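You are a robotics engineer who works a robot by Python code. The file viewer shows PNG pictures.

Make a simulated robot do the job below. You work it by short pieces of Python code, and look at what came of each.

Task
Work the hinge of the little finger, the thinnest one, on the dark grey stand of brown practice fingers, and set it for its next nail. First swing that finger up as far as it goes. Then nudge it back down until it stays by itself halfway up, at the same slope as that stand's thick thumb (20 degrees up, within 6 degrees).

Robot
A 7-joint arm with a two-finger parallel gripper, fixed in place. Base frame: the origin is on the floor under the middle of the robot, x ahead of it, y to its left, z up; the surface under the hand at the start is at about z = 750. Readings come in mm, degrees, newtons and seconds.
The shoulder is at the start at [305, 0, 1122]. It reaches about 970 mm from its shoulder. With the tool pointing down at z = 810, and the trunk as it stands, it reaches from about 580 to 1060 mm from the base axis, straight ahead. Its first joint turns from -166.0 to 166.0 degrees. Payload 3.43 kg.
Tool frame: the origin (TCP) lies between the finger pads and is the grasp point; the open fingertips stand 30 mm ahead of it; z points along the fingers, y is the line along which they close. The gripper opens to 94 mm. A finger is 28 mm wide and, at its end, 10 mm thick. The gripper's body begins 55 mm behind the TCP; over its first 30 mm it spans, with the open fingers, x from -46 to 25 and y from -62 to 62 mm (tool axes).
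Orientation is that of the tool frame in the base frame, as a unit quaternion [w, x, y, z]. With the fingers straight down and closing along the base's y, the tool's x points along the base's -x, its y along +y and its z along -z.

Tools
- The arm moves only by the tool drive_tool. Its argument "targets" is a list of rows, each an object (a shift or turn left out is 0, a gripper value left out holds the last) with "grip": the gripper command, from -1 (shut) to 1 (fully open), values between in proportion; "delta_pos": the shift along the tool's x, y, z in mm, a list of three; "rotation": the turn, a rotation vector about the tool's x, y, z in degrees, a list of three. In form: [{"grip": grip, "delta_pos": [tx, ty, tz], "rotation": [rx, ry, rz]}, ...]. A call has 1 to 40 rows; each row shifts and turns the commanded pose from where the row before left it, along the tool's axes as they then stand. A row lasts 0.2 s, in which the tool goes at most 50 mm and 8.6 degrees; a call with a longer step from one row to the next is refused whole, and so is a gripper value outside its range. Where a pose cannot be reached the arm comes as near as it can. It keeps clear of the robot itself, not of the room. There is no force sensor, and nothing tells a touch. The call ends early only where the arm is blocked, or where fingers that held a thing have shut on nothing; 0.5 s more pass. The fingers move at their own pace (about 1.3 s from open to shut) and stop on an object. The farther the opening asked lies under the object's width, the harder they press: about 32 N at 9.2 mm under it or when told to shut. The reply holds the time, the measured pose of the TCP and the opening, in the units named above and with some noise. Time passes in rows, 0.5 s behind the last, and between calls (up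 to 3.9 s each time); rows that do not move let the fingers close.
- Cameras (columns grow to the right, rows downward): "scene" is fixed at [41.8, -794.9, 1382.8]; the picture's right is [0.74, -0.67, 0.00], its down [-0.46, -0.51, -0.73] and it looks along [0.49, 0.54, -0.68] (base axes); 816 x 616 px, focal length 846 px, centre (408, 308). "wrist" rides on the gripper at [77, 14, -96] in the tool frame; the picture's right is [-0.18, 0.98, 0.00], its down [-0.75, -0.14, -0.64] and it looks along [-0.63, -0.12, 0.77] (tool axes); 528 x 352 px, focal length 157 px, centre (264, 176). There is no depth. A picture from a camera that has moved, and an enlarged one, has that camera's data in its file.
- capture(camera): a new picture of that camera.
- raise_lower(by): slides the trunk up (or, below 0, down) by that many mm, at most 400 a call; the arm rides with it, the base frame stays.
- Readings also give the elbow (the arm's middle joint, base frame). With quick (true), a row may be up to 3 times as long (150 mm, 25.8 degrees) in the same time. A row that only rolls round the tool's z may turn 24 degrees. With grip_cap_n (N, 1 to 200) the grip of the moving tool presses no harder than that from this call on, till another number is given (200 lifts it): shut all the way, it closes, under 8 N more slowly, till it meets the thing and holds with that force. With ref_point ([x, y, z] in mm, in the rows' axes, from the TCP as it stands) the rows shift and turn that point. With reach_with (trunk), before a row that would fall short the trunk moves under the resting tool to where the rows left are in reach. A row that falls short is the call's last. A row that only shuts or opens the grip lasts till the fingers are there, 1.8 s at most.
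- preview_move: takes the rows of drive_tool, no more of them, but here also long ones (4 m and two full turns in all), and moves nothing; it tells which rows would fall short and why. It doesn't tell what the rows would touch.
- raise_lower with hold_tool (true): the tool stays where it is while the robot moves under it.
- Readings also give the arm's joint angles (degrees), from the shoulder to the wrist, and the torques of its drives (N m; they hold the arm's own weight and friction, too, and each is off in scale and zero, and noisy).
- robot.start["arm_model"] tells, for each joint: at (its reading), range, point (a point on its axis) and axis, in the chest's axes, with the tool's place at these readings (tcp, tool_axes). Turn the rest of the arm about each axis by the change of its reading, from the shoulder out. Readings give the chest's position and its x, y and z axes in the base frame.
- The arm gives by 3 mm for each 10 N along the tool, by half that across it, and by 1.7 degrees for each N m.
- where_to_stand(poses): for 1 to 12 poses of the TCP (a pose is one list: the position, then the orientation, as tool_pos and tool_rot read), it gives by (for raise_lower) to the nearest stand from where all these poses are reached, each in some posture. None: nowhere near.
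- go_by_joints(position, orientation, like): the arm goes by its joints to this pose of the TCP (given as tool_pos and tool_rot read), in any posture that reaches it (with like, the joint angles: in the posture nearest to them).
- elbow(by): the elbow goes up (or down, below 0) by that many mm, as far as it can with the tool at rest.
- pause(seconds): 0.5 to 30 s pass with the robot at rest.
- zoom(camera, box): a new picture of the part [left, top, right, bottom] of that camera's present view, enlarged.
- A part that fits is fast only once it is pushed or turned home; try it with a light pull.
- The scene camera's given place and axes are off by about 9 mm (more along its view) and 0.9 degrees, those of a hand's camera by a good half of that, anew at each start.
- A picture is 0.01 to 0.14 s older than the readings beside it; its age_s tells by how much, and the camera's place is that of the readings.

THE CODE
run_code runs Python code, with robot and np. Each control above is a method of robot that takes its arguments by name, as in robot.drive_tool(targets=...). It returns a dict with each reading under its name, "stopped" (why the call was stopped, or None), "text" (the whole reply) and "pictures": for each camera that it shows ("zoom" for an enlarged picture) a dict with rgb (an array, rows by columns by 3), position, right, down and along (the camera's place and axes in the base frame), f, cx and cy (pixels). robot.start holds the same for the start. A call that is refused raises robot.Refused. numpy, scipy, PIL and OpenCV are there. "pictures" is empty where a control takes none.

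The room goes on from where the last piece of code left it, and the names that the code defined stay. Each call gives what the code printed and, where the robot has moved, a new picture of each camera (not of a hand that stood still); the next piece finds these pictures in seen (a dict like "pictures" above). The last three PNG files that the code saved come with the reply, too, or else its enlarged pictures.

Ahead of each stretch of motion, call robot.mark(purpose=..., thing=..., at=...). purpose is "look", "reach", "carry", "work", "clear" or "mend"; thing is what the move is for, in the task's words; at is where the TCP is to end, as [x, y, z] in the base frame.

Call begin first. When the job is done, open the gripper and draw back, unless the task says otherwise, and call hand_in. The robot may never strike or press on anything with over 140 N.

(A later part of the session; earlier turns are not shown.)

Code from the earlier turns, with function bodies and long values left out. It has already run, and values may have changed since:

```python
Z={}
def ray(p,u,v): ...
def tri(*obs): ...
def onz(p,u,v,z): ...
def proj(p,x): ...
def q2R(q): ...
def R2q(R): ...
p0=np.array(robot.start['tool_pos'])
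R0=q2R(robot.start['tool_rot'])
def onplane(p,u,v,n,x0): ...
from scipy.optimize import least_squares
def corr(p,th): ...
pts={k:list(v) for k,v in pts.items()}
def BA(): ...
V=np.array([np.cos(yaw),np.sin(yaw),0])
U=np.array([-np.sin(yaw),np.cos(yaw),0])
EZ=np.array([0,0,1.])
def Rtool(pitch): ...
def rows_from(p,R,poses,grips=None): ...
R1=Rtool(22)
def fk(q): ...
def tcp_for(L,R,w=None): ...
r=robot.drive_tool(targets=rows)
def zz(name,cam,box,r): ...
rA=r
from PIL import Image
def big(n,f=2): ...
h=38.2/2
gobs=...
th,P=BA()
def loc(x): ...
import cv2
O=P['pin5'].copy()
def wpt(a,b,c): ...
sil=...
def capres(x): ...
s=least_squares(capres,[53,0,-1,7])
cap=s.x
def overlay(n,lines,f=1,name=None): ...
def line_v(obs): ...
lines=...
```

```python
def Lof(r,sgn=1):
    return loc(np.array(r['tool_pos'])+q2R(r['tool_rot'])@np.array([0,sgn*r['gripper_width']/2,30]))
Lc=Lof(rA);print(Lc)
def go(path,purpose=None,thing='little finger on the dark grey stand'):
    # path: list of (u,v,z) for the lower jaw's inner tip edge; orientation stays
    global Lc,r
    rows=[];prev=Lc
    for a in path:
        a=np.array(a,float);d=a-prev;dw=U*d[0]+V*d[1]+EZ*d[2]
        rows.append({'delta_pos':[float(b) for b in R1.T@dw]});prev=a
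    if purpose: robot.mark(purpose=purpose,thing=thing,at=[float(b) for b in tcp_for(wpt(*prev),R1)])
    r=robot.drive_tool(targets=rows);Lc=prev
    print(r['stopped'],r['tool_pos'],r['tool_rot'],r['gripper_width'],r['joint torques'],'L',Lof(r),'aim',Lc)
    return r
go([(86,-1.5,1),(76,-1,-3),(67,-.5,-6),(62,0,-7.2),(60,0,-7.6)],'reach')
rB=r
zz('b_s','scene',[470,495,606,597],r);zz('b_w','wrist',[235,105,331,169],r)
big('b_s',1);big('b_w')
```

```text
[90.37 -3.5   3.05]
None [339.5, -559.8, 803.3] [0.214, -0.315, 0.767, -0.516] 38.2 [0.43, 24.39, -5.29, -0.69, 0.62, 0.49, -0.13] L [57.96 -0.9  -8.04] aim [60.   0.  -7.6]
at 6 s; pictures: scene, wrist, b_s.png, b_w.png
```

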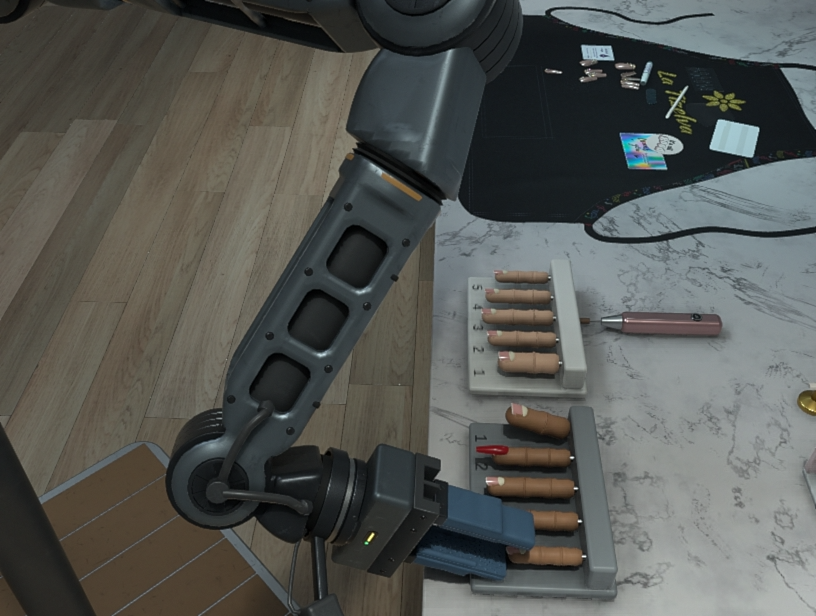

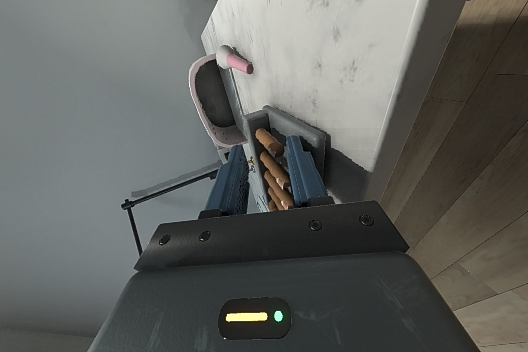

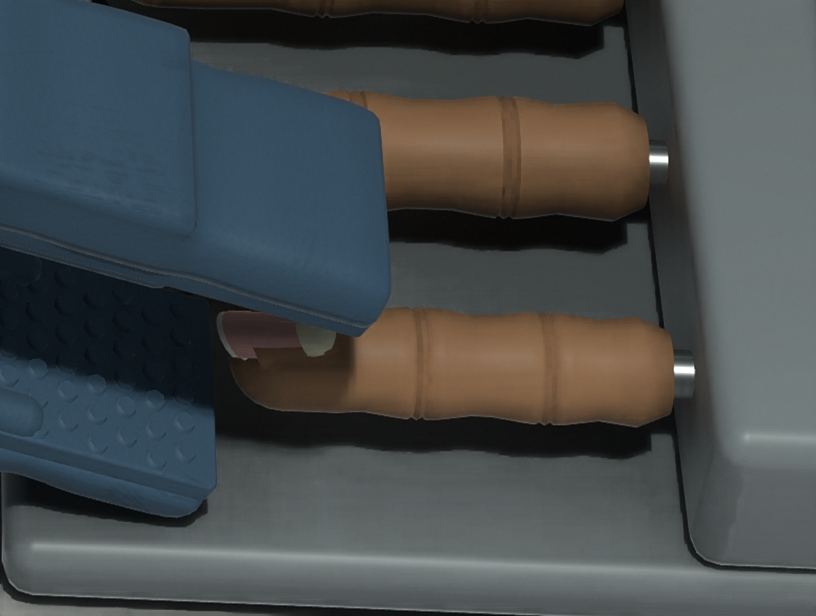

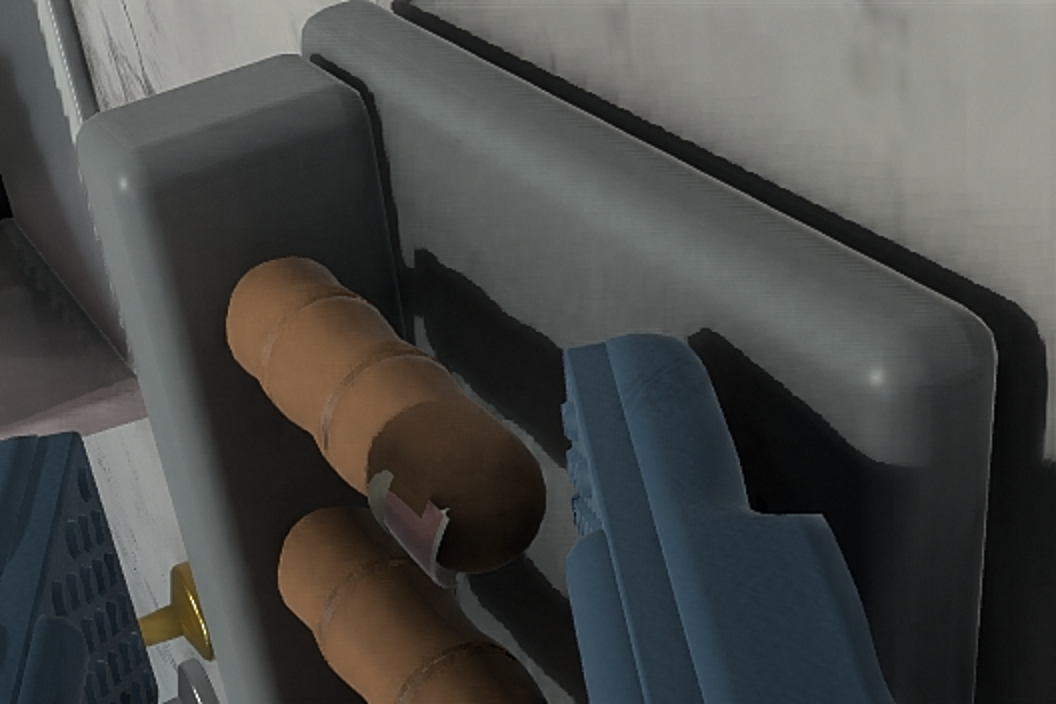

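```python
for v in (-15,-14,-13):
    print(v,loc(onplane(corr(Z['b_s'],th),216,486,V,wpt(0,v,0))),loc(onplane(corr(Z['b_s'],th),358,336,V,wpt(0,v,0))))
print('A',loc(onplane(corr(Z['a_s'],th),260,489,V,wpt(0,-17.4,0))),loc(onplane(corr(Z['a_s'],th),396,335,V,wpt(0,-17.4,0))),Lof(rA),Lof(rA,-1))
for i in range(4):
    c=robot.capture(camera='wrist');print({k:v for k,v in c.items() if k not in('pictures',)},c['pictures']['wrist']['position'])
# wrist camera offset at B from known points
kn=[(P['nc5'],(448/2,511/2)),(P['lc5'],(388/2,472/2)),(P['nailtip5'],(436/2,552/2))]
q=corr(Z['b_w'],th)
for X,uv in kn:
    o,d=ray(q,*uv);e=(X-o)-d*((X-o)@d);print(np.array([e@U,e@V,e[2]]),np.array([d@U,d@V,d[2]]))
print(Z['b_w']['position'],Z['b_w']['tR'].T@(Z['b_w']['position']-Z['b_w']['tp']),Z['a_w1']['tR'].T@(Z['a_w1']['position']-Z['a_w1']['tp']),R0.T@(Z['w2']['position']-p0))
```

```text
-15 [ 61.1  -15.    -6.73] [ 46.44 -15.    29.93]
-14 [ 60.92 -14.    -8.45] [ 46.21 -14.    28.32]
-13 [ 60.74 -13.   -10.17] [ 45.99 -13.    26.7 ]
A [ 90.75 -17.4    1.84] [ 75.91 -17.4   38.81] [90.37 -3.5   3.05] [76.   -3.65 38.45]
{'stopped': None, 'text': 'taken', 'taken': ''} [ 217.2 -546.9  827.3]
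{'stopped': None, 'text': 'taken', 'taken': ''} [ 217.2 -546.9  827.3]
{'stopped': None, 'text': 'taken', 'taken': ''} [ 217.2 -546.9  827.3]
{'stopped': None, 'text': 'taken', 'taken': ''} [ 217.2 -546.9  827.3]
[0.69 1.26 0.32] [-0.8   0.52 -0.29]
[ 0.86  1.2  -0.44] [-0.83  0.49 -0.27]
[ 1.15  1.6  -0.21] [-0.8   0.53 -0.28]
[ 217.2 -546.9  827.3] [ 77.65  13.32 -97.43] [ 77.32  14.03 -96.45] [ 77.07  12.45 -95.85]
at 6 s; pictures: none, as the robot has not moved
```

```python
piv=np.array([-1.8,-2.6])
def e(a): a=np.radians(a);return np.array([np.cos(a),np.sin(a)])
def n_(a): a=np.radians(a);return np.array([-np.sin(a),np.cos(a)])
def Lup(a,d=5.2):
    b=max(a,22);x=piv+54.2*e(a)-6.6*n_(b)-d*e(b);return (x[0]-0.6,0,x[1])
path=[(57.5,0,-7.6),(55.5,0,-7.4),(54.6,0,-3.5),(51.5,0,-4.2),Lup(7),Lup(11),Lup(16),Lup(21),Lup(25),Lup(28)]
print(np.array(path))
go(path,'work');rC=r
zz('c_s','scene',[485,495,621,597],r);zz('c_w','wrist',[235,105,331,169],r)
big('c_s',1);big('c_w')
```

```text
[[57.5   0.   -7.6 ]
 [55.5   0.   -7.4 ]
 [54.6   0.   -3.5 ]
 [51.5   0.   -4.2 ]
 [49.05  0.   -4.06]
 [48.46  0.   -0.33]
 [47.35  0.    4.27]
 [45.85  0.    8.76]
 [44.8   0.   12.13]
 [43.96  0.   14.58]]
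None [349.7, -571.1, 825.6] [0.214, -0.316, 0.767, -0.516] 38.0 [0.42, 25.91, -5.67, -0.82, 0.64, 0.7, -0.15] L [42.74 -1.72 14.34] aim [43.96  0.   14.58]
at 8 s; pictures: scene, wrist, c_s.png, c_w.png
```

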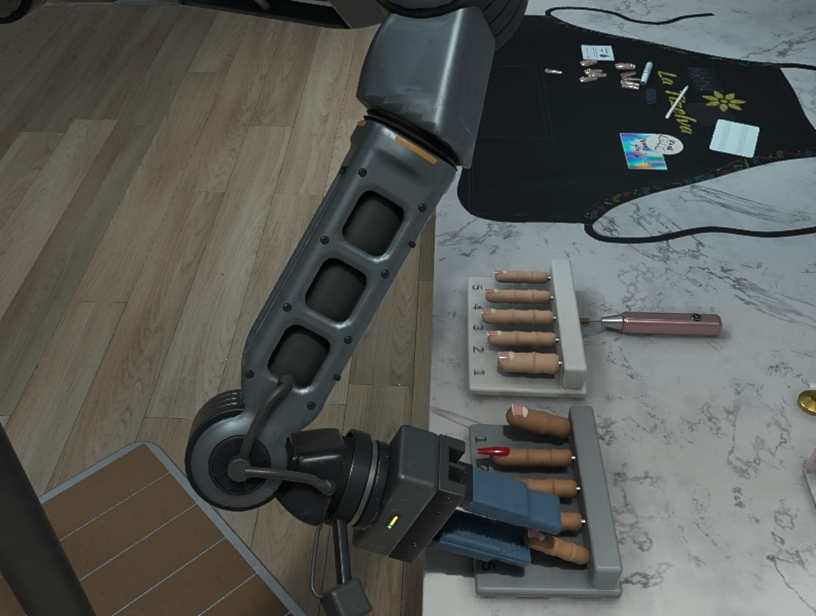

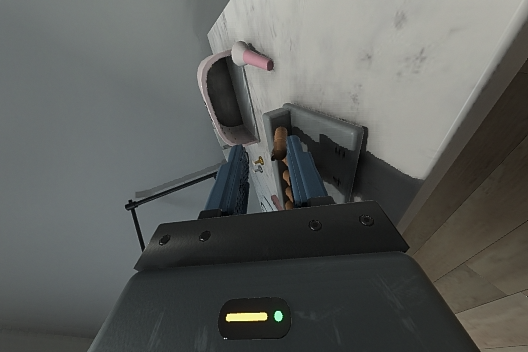

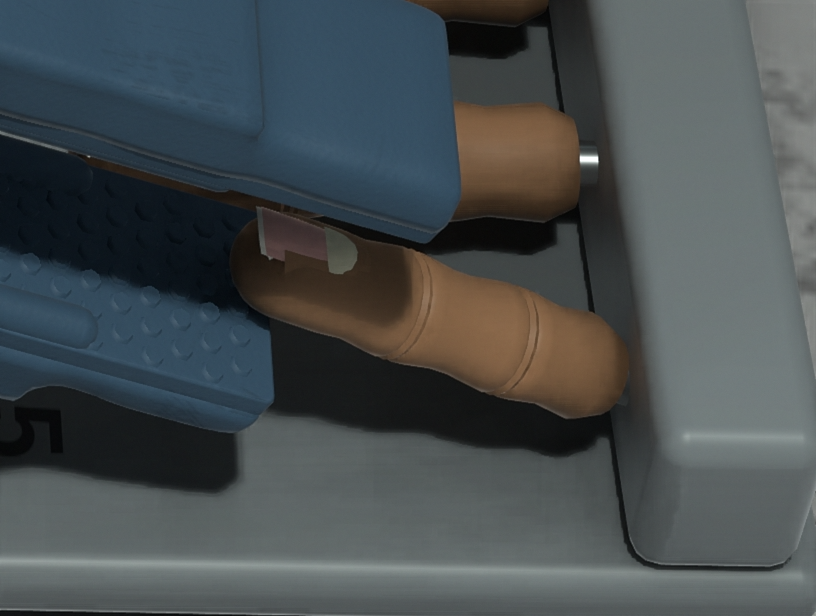

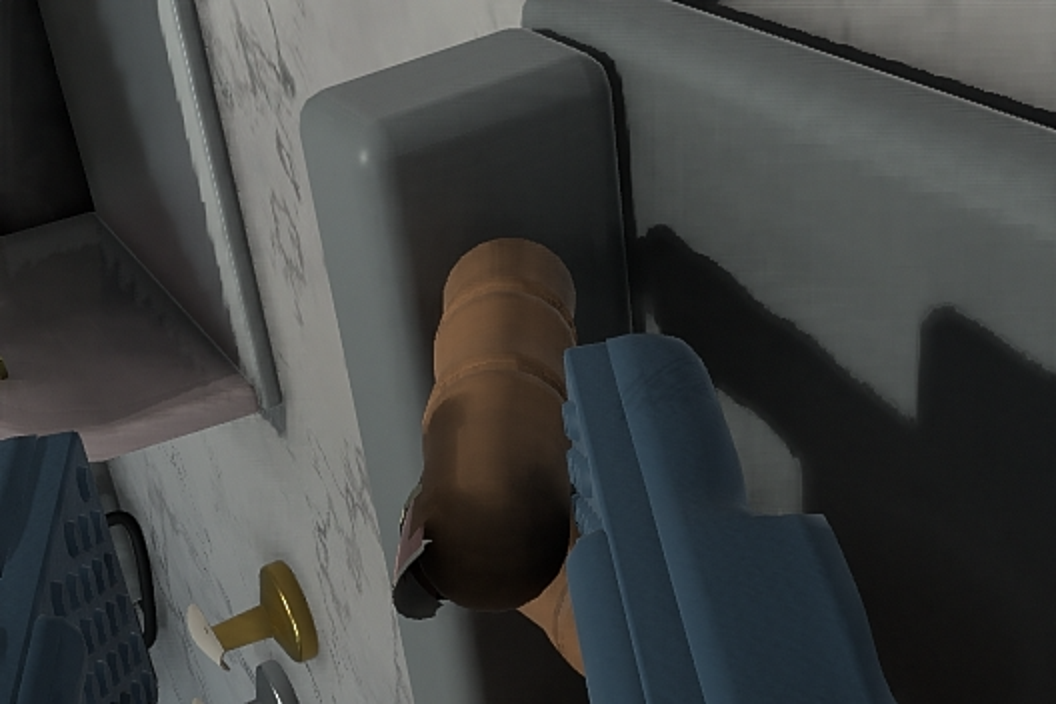

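```python
zz('c_all','scene',[450,390,650,610],r)
def sp(n,u,v,vv): return loc(onplane(corr(Z[n],th),u,v,V,wpt(0,vv,0)))
def sz(n,u,v,z): return loc(onz(corr(Z[n],th),u,v,O[2]+z))
print('pin4',sz('b_s',659,161,-2.6),sz('c_s',589,163,-2.6))
print('wall highlight',sz('b_s',745,437,12),sz('c_s',687,437,12))
print('5 glyph',sz('a_s',396,471,-18.4),sz('c_s',62,451,-18.4))
sil=[('c_w',(480,609)),('c_w',(520,606)),('c_w',(555,577)),('c_w',(570,530)),('c_w',(423,460)),('c_w',(434,360)),('c_w',(450,600)),
     ('c_s',(231,262)),('c_s',(238,236)),('c_s',(238,291)),('c_s',(260,313)),('c_s',(320,333)),('c_s',(440,370)),('c_s',(385,243)),('c_s',(470,276))]
def fitfinger(sil,x0):
    def f(x):
        out=[]
        for n,uv in sil:
            k=2 if Z[n]['cam']=='wrist' else 1
            o,d=ray(corr(Z[n],th),uv[0]/k,uv[1]/k)
            a=np.radians(x[3]);ss=np.linspace(0,50,400)
            X=wpt(*x[:3])-np.outer(ss,U*np.cos(a)+EZ*np.sin(a))-o
            out.append(np.min(np.linalg.norm(X-np.outer(X@d,d),axis=1))-6.6)
        return out
    s=least_squares(f,x0);print(s.x,np.round(s.fun,1));return s.x
fitfinger(sil,[44,1,23,30])
for nm,uv,vv in [('tipc',(284,264),0.8),('ring2',(410,305),1),('ring1',(517,343),1.2),('base',(625,380),1.4),('lun',(341,250),0.2),('nc',(265,257),-3.3)]:
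    print(nm,sp('c_s',*uv,vv))
for nm,uv,vv in [('tipc',(283,360),1.5),('ring2',(420,363),1.5),('ring1',(549,369),1.5),('base',(674,373),1.5),('nc',(233,356),-2.5)]:
    print(nm,sp('b_s',*uv,vv))
print('jaw',sp('c_s',274,402,-14.3))
big('c_all',1)
```

```text
pin4 [-0.59 33.74 -2.6 ] [-3.27 33.54 -2.6 ]
wall highlight [ -3.97 -16.24  12.  ] [ -8.01 -16.07  12.  ]
5 glyph [ 71.52  -2.12 -18.4 ] [ 68.12  -3.45 -18.4 ]
[42.01 -0.13 21.22 26.6 ] [-1.1 -0.9 -0.7 -0.  -0.1 -0.5 -0.7  0.7  1.   0.3 -0.2 -0.5 -0.8  0.6
  0. ]
tipc [42.53  0.8  21.38]
ring2 [25.45  1.   12.67]
ring1 [10.61  1.2   4.36]
base [-4.56  1.4  -3.84]
lun [35.82  0.2  25.99]
nc [45.99 -3.3  29.22]
tipc [51.9  1.5 -3.1]
ring2 [34.05  1.5  -2.58]
ring1 [17.19  1.5  -2.86]
base [ 0.93  1.5  -2.69]
nc [59.21 -2.5   3.93]
jaw [ 44.02 -14.3   13.6 ]
at 8 s; pictures: c_all.png
```

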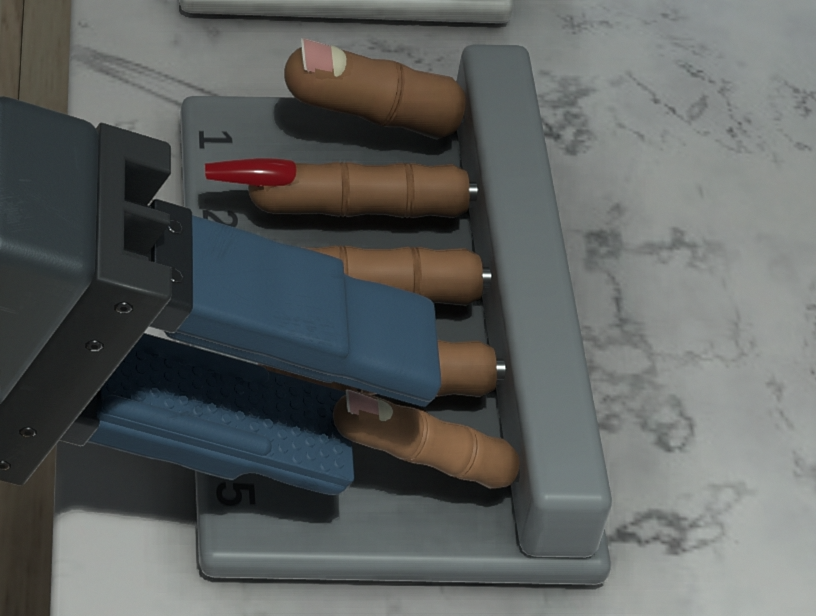

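```python
piv=np.array([-2.5,-2.6]);d0=Lc[[0,2]]-piv;rad=np.linalg.norm(d0);ph0=np.degrees(np.arctan2(d0[1],d0[0]))
def Larc(a): x=piv+rad*e(ph0+a-28);return (x[0],0,x[1])
go([Larc(a) for a in (31,34,37,39,40)],'work')
zz('d_s','scene',[485,495,621,597],r);zz('d_w','wrist',[235,105,331,169],r);zz('d_all','scene',[450,390,650,610],r)
big('d_s',1);big('d_w');big('d_all',1)
```

```text
None [353.7, -574.5, 834.8] [0.213, -0.316, 0.768, -0.515] 38.1 [-0.43, 26.34, -5.86, -1.19, 0.68, 0.66, -0.1] L [37.61 -1.34 23.43] aim [39.38  0.   23.86]
at 10 s; pictures: scene, wrist, d_s.png, d_w.png, d_all.png
```

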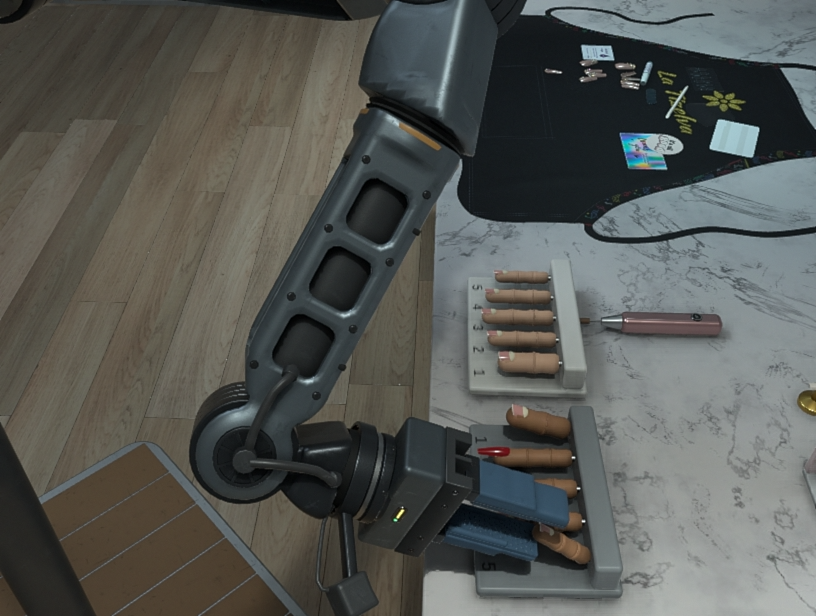

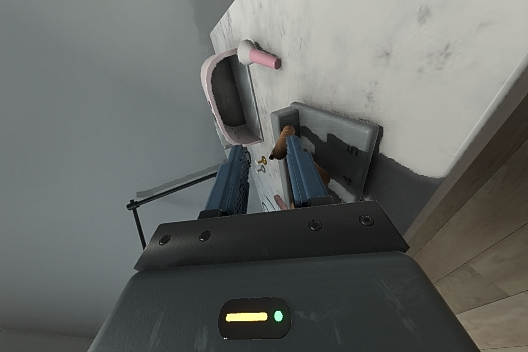

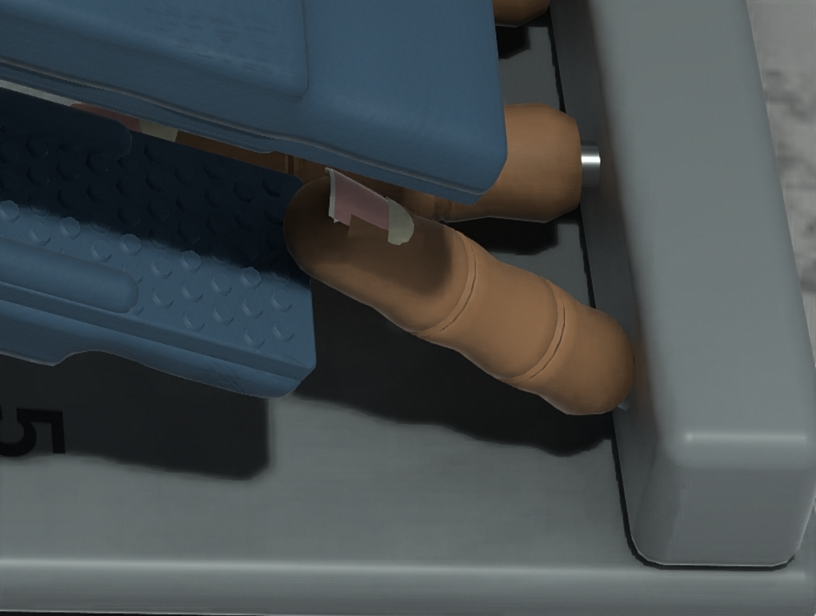

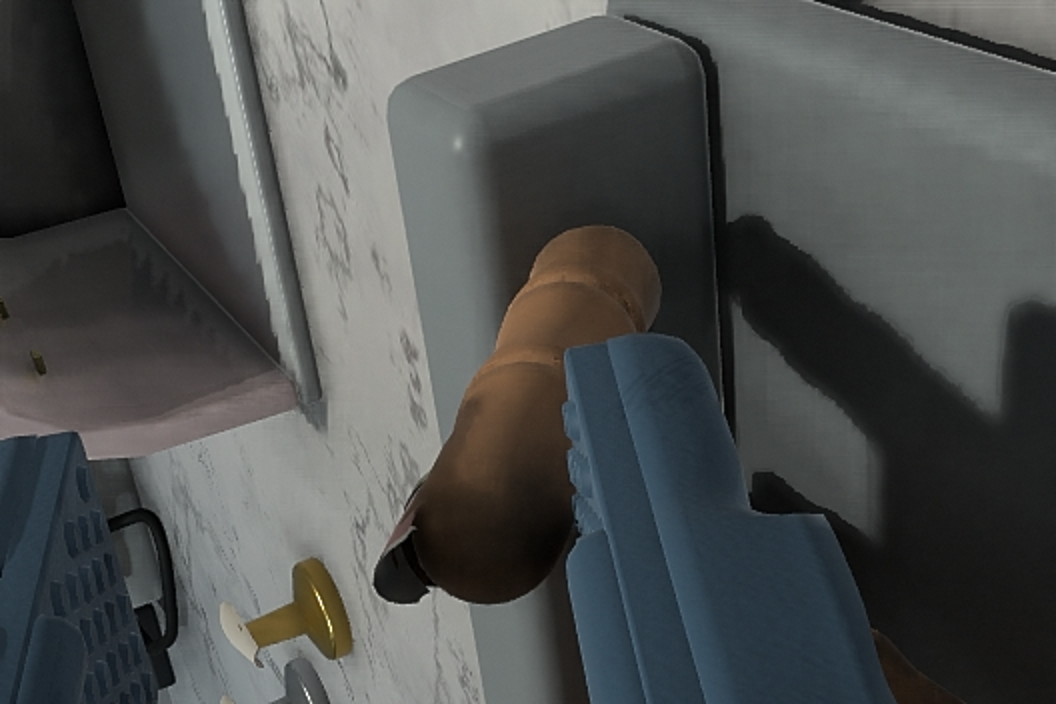

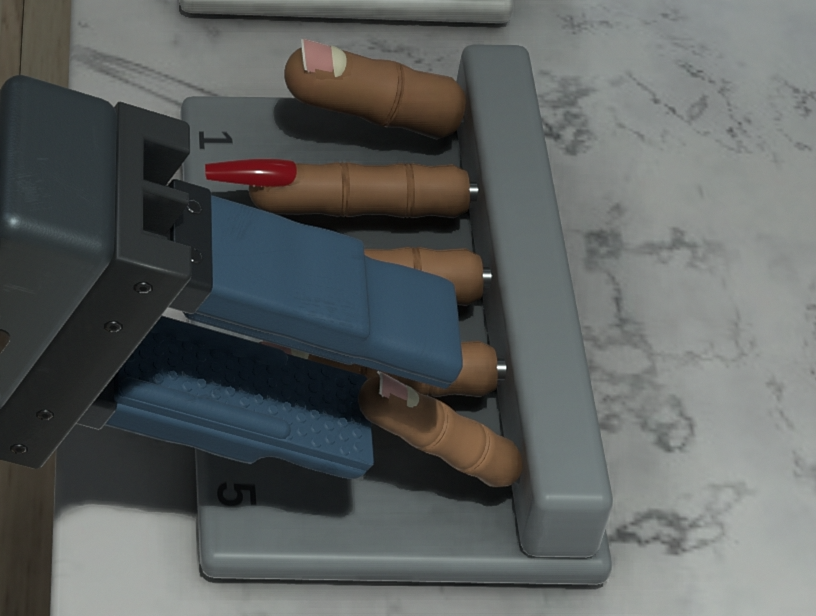

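```python
def ang(n,uv,vv,pv=None):
    x=sp(n,*uv,vv)[[0,2]]-(piv if pv is None else pv);return round(float(np.degrees(np.arctan2(x[1],x[0]))),1),round(float(np.linalg.norm(x)),1)
print('0',ang('b_s',(233,356),-2.5,np.array([1,-2.6])),'C',ang('c_s',(265,257),-3.3),'D',ang('d_s',(335,221),-3.3),ang('d_s',(338,228),.8),ang('d_s',(437,281),1))
go([Larc(a) for a in (41.5,43)],'work')
zz('e_s','scene',[485,495,621,597],r);zz('e_w','wrist',[235,105,331,169],r);zz('e_all','scene',[450,390,650,610],r)
big('e_s',1);big('e_w');big('e_all',1)
```

```text
0 (6.4, 58.6) C (33.3, 58.0) D (44.9, 57.3) (39.8, 50.9) (39.9, 32.8)
None [355.2, -575.2, 835.5] [0.213, -0.316, 0.768, -0.515] 38.6 [0.07, 26.21, -5.85, -1.79, 0.74, 0.84, -0.09] L [36.15 -0.78 23.9 ] aim [37.93  0.   26.02]
at 10 s; pictures: scene, wrist, e_s.png, e_w.png, e_all.png
```

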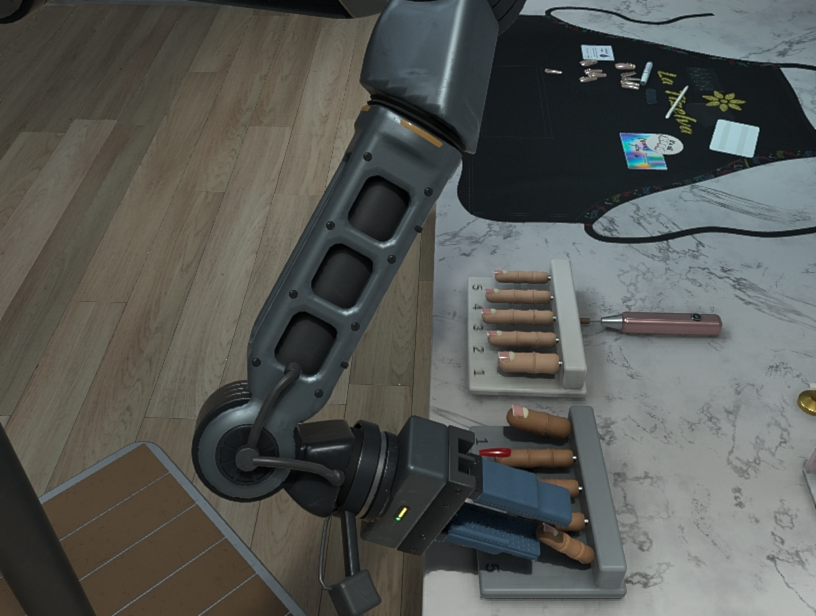

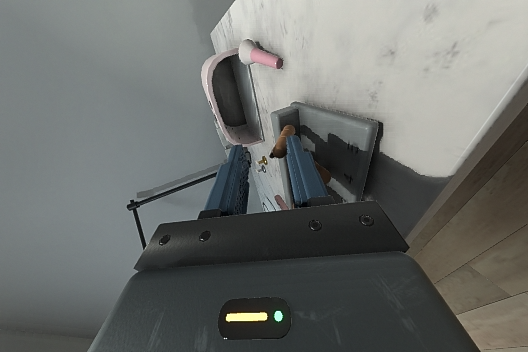

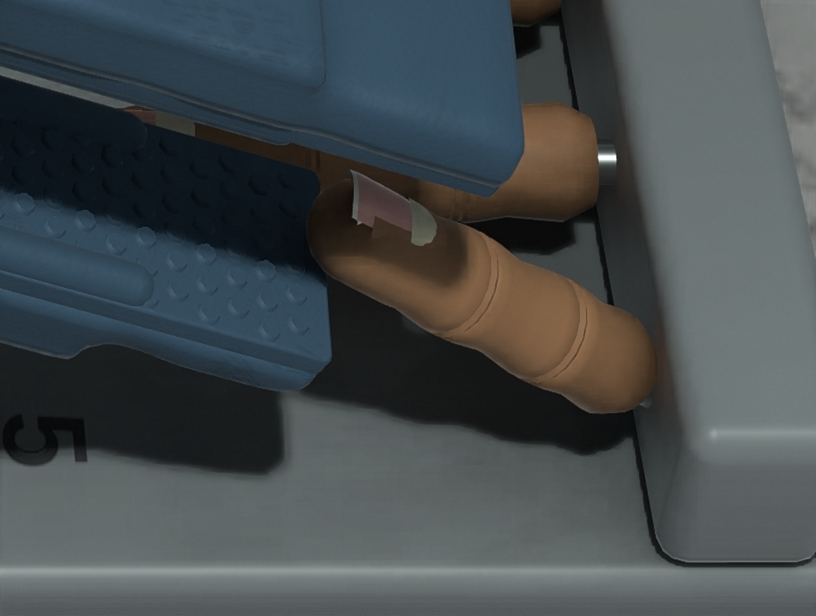

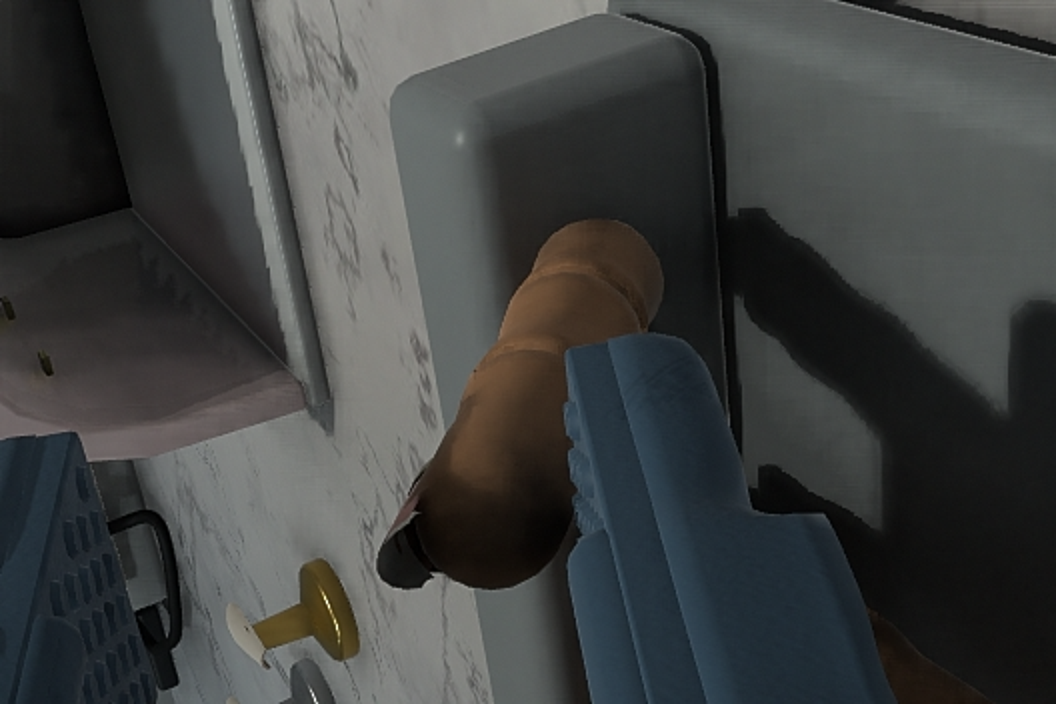

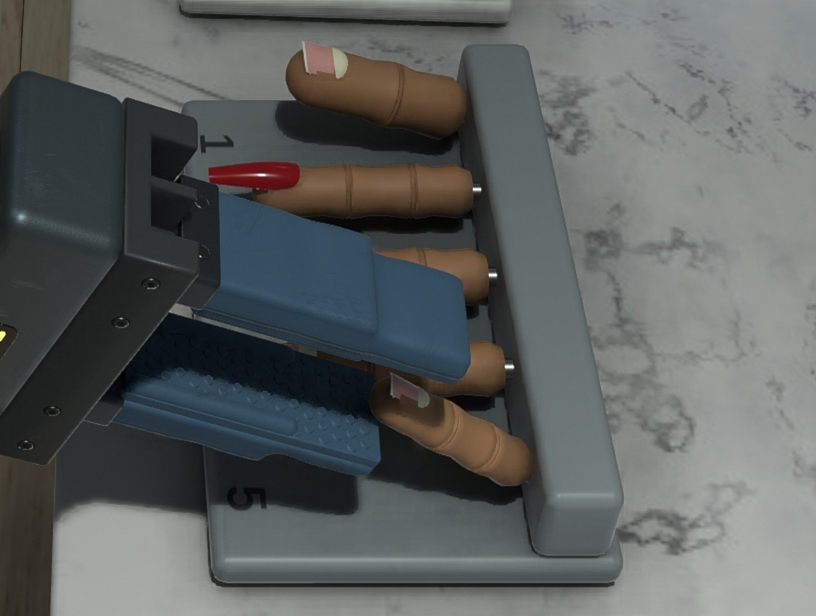

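```python
feat=[((469,190),-2.6),((480,275),-2.6),((491,369),-2.6),((213,135),-18.4),((287,169),6),((337,60),22.3),((512,551),-18.4),((580,553),-18.4),((224,494),-18.4)]
def track(n,uv,hs=13):
    a=cv2.cvtColor(Z['s1']['rgb'],cv2.COLOR_RGB2GRAY).astype(np.float32);b=cv2.cvtColor(Z[n]['rgb'],cv2.COLOR_RGB2GRAY).astype(np.float32)
    a=np.log(a+8);b=np.log(b+8)
    u,v=uv;t=a[v-hs:v+hs+1,u-hs:u+hs+1];u0,v0=u-hs-8,v-hs-12
    m=cv2.matchTemplate(b[v0:v+hs+20,u0:u+hs+42],t,cv2.TM_CCOEFF_NORMED);j,i=np.unravel_index(m.argmax(),m.shape)
    def sub(l,c,r_): return 0.5*(l-r_)/(l-2*c+r_)
    di=sub(*m[j,i-1:i+2]) if 0<i<m.shape[1]-1 else 0;dj=sub(*m[j-1:j+2,i]) if 0<j<m.shape[0]-1 else 0
    return (u0+i+hs+di,v0+j+hs+dj),m.max()
def standpose(n):
    A=[];B=[]
    for uv,z in feat:
        uv2,sc=track(n,uv)
        if sc>0.8:A.append(sz('s1',*uv,z)[:2]);B.append(sz(n,*uv2,z)[:2])
    A=np.array(A);B=np.array(B)
    def f(x):
        c,s=np.cos(np.radians(x[2])),np.sin(np.radians(x[2]));return (A@np.array([[c,s],[-s,c]])+x[:2]-B).ravel()
    s=least_squares(f,[0,0,0],loss='soft_l1',f_scale=.3);return s.x,len(A),np.abs(s.fun).max()
def fpt(x,a,sp_,pv=(1,-2.6)):
    d=np.array([x[0]-pv[0],x[2]-pv[1]]);y=np.array(pv)+d[0]*e(a)+d[1]*n_(a)
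    xy=y[0]*e(sp_[2])+x[1]*n_(sp_[2])+sp_[:2];return wpt(xy[0],xy[1],y[1])
F={'nc':sp('a_s',503,386,-2.5),'lc':sp('a_s',584,386,-2.0),'fc':sp('a_s',490,343,5.5),'r2':sp('b_s',420,363,1.5),'r1':sp('b_s',549,369,1.5)}
print(F)
obs={'c':{'nc':(265,257),'lc':(337,273),'fc':(258,207),'r2':(406,305),'r1':(515,342)},
     'd':{'nc':(335,221),'lc':(395,245),'fc':(328,169),'r2':(438,282),'r1':(531,333)},
     'e':{'nc':(358,224),'lc':(418,246),'fc':(351,171),'r2':(461,283),'r1':(554,332)}}
SP={k:standpose(k+'_all') for k in obs};print(SP)
def f(x):
    return np.concatenate([proj(corr(Z[k+'_s'],th),fpt(F[m],x[i],SP[k][0],x[3:5]))-uv for i,k in enumerate(obs) for m,uv in obs[k].items()])
s=least_squares(f,[28,40,40,1,-2.6]);print(s.x,np.round(s.fun));PV=s.x[3:5]
```

```text
{'nc': array([59.21, -2.5 ,  3.93]), 'lc': array([48.7 , -2.  ,  3.84]), 'fc': array([60.31,  5.5 ,  1.14]), 'r2': array([34.05,  1.5 , -2.58]), 'r1': array([17.19,  1.5 , -2.86])}
{'c': (array([-3.42,  0.08, -1.34]), 9, np.float64(0.13000489134525228)), 'd': (array([-3.73,  0.04, -1.47]), 8, np.float64(0.13446714500719636)), 'e': (array([-6.67,  0.29, -2.62]), 8, np.float64(0.19431617114188793))}
[28.06 39.21 39.27  0.97 -3.8 ] [  7.  -3.   4.   1. -11.   0.  -2.  -0.  -4.  -1.   7.  -3.   5.  -0.
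 -15.  -0.   3.   2.  -1.  -2.   9.  -2.   7.   3. -14.   3.   3.   3.
  -1.   0.]
at 10 s; pictures: none, as the robot has not moved
```

```python
piv=np.array([-5.7,-2.6])
# M: midpoint of the two jaw tips, in the jaw frame (along, up) about the pivot
def M2L(a,b):
    x=piv+a*e(22)+(b-19.05)*n_(22);return (x[0],0,x[1])
def go2(path,grips,purpose,thing='little finger on the dark grey stand',at=None):
    global Lc,r
    rows=[];prev=Lc
    for a,g in zip(path,grips):
        a=np.array(a,float);d=a-prev;dw=U*d[0]+V*d[1]+EZ*d[2]
        row={'delta_pos':[float(b) for b in R1.T@dw]}
        if g is not None:row['grip']=float(g/47-1)
        rows.append(row);prev=a
    robot.mark(purpose=purpose,thing=thing,at=[float(b) for b in tcp_for(wpt(*prev),R1)])
    r=robot.drive_tool(targets=rows);Lc=prev
    T=Lof(r,-1)[[0,2]]-piv
    print(r['stopped'],r['tool_pos'],r['tool_rot'],r['gripper_width'],r['joint torques'],'L',Lof(r),'T',T@e(22),T@n_(22))
go2([M2L(50,24),M2L(46,18.5),M2L(43,16),M2L(42,15)],[None,24,24,24],'reach')
zz('f_s','scene',[485,495,621,597],r);zz('f_w','wrist',[235,105,331,169],r);zz('f_all','scene',[450,390,650,610],r)
print(standpose('f_all'))
big('f_s',1);big('f_w')
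```

```text
None [356.0, -577.3, 821.0] [0.215, -0.315, 0.765, -0.519] 24.7 [0.38, 25.36, -5.8, -1.02, 0.67, 0.47, -0.17] L [31.22 -1.71 16.08] T 41.384760971616664 28.190815138131832
(array([-7.27, -0.09, -2.84]), 8, np.float64(0.2321039535951659))
at 11 s; pictures: scene, wrist, f_s.png, f_w.png
```

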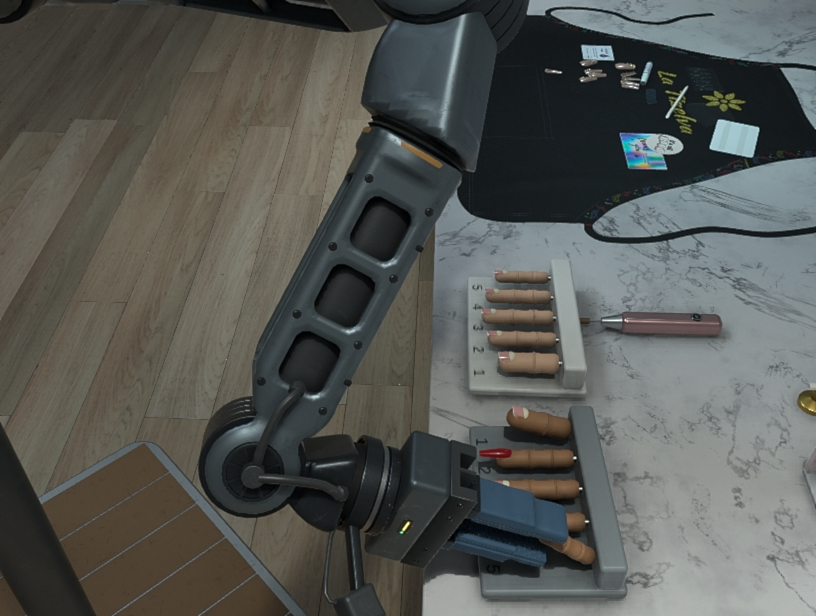

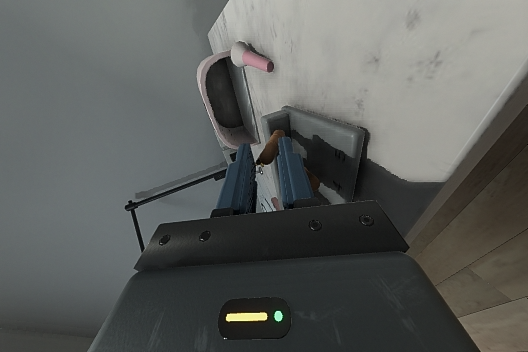

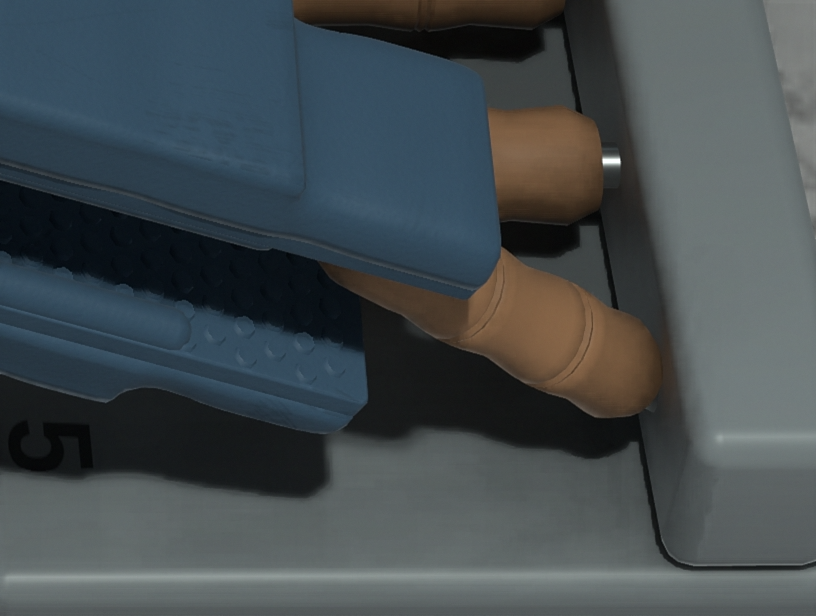

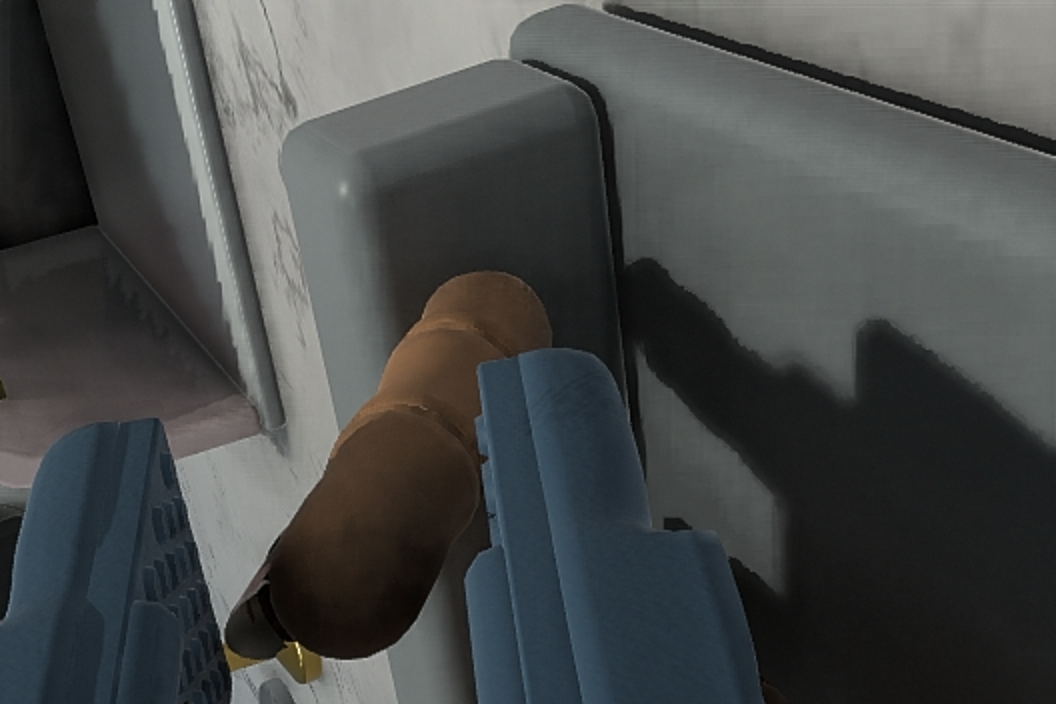

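```python
go2([M2L(42.5,12),M2L(43.7,8),M2L(44.8,4),M2L(45.6,0.5),M2L(46.1,-2.5),M2L(46.4,-4.7),M2L(46.5,-6.2)],[None]*7,'work')
zz('g_s','scene',[485,495,621,597],r);zz('g_w','wrist',[235,105,331,169],r);zz('g_all','scene',[450,390,650,610],r)
print(standpose('g_all'))
big('g_s',1);big('g_w')
```

```text
None [347.7, -568.2, 803.3] [0.215, -0.315, 0.765, -0.519] 24.3 [1.01, 24.46, -5.24, -0.92, 0.55, 0.52, -0.17] L [43.45 -1.12 -1.43] T 46.159322478264855 6.971205422268331
(array([-7.26, -0.09, -2.84]), 8, np.float64(0.22727139115144013))
at 13 s; pictures: scene, wrist, g_s.png, g_w.png
```

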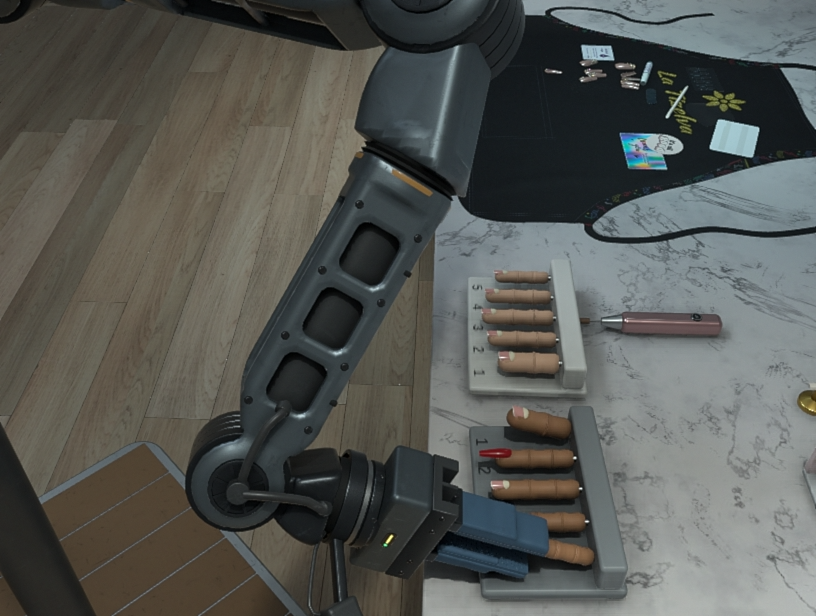

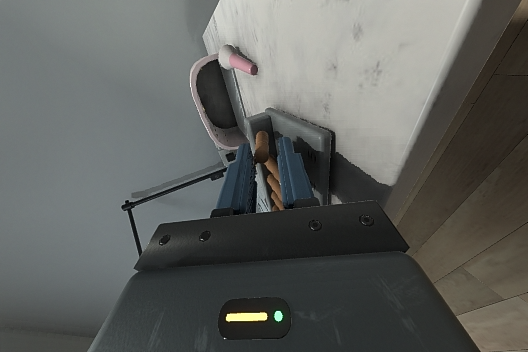

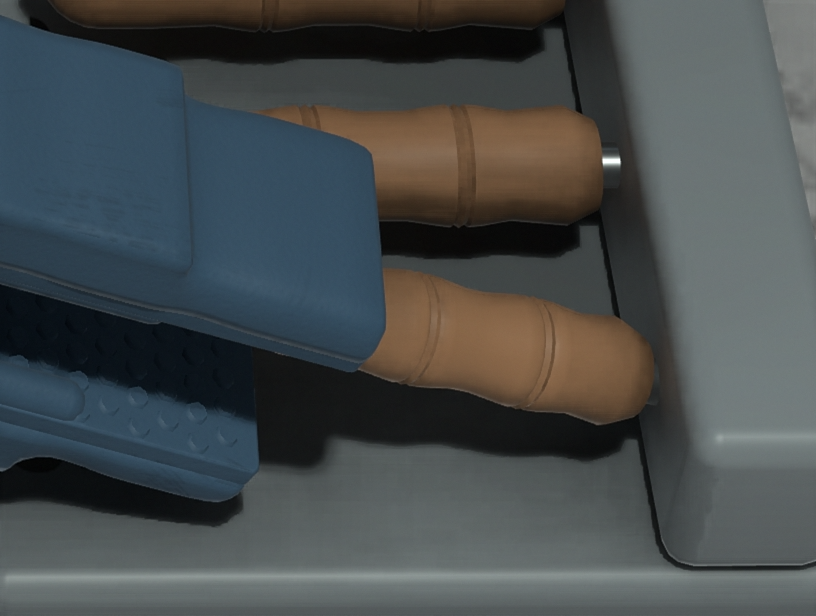

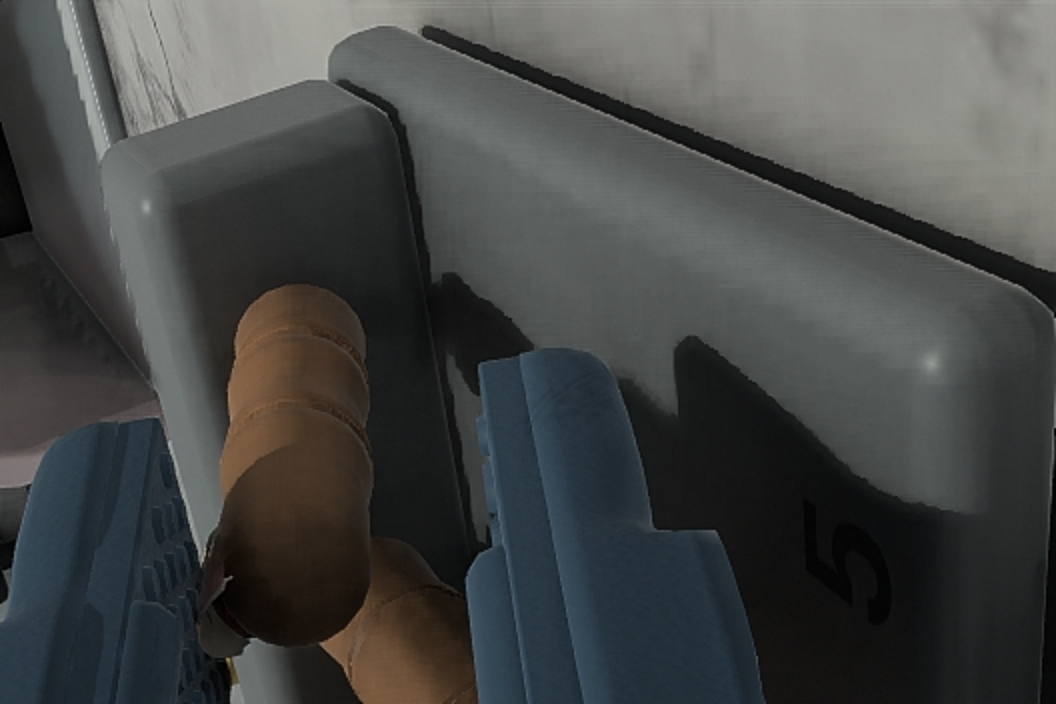

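```python
spg=standpose('g_all')[0]
def fita(n,ob,sp_,pv):
    s=least_squares(lambda x:np.concatenate([proj(corr(Z[n],th),fpt(F[m],x[0],sp_,pv))-uv for m,uv in ob.items()]),[20]);return s.x,np.round(s.fun)
for pv in (PV,(1,-2.6)):print(fita('g_s',{'r2':(419,329),'r1':(532,353)},spg,pv))
a=sp('g_w',295/2,572/2,-1.1);b=sp('g_w',301/2,345/2,1.1);print(a,b,np.degrees(np.arctan2(a[2]-b[2],a[0]-b[0])))
```

```text
(array([21.18]), array([-1., -1., -0.,  0.]))
(array([21.96]), array([-3., -3., -2., -1.]))
[41.32 -1.1  15.79] [-3.07  1.1  -1.3 ] 21.0537410478706
at 13 s; pictures: none, as the robot has not moved
```

```python
go2([M2L(46.6,-7.3)],[None],'work')
go2([M2L(47,-4),M2L(52,-1.5),M2L(64,-1),M2L(80,4),M2L(98,18),M2L(115,38),M2L(130,58),M2L(141,73),M2L(147,81),M2L(149,84)],[None,None,None,30,50,80,94,94,94,94],'clear')
zz('h_s','scene',[485,495,621,597],r);zz('h_all','scene',[450,390,650,610],r)
c=proj(corr(dict(robot.capture(camera='wrist')['pictures']['wrist'],cam='wrist'),th),wpt(20,50,0));print(c)
zz('h_w','wrist',[int(c[0]-60),int(c[1]-40),int(c[0]+60),int(c[1]+40)],r)
print(standpose('h_all'))
big('h_s',1);big('h_all',1);big('h_w')
```

```text
None [346.3, -568.8, 802.5] [0.215, -0.315, 0.765, -0.519] 24.3 [0.63, 23.9, -5.16, -0.86, 0.59, 0.46, -0.21] L [44.02 -2.53 -2.23] T 46.38756260274793 6.01616263204727
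None [302.8, -525.4, 924.4] [0.213, -0.317, 0.768, -0.515] 94.1 [0.93, 22.52, -5.72, -1.59, 0.53, 0.65, -0.11] L [118.96  -2.36  87.11] T 148.7076591114363 130.58035083981193
[323.29 132.63]
(array([-7.24, -0.1 , -2.84]), 9, np.float64(0.23839261993596672))
at 16 s; pictures: scene, wrist, h_s.png, h_all.png, h_w.png
```

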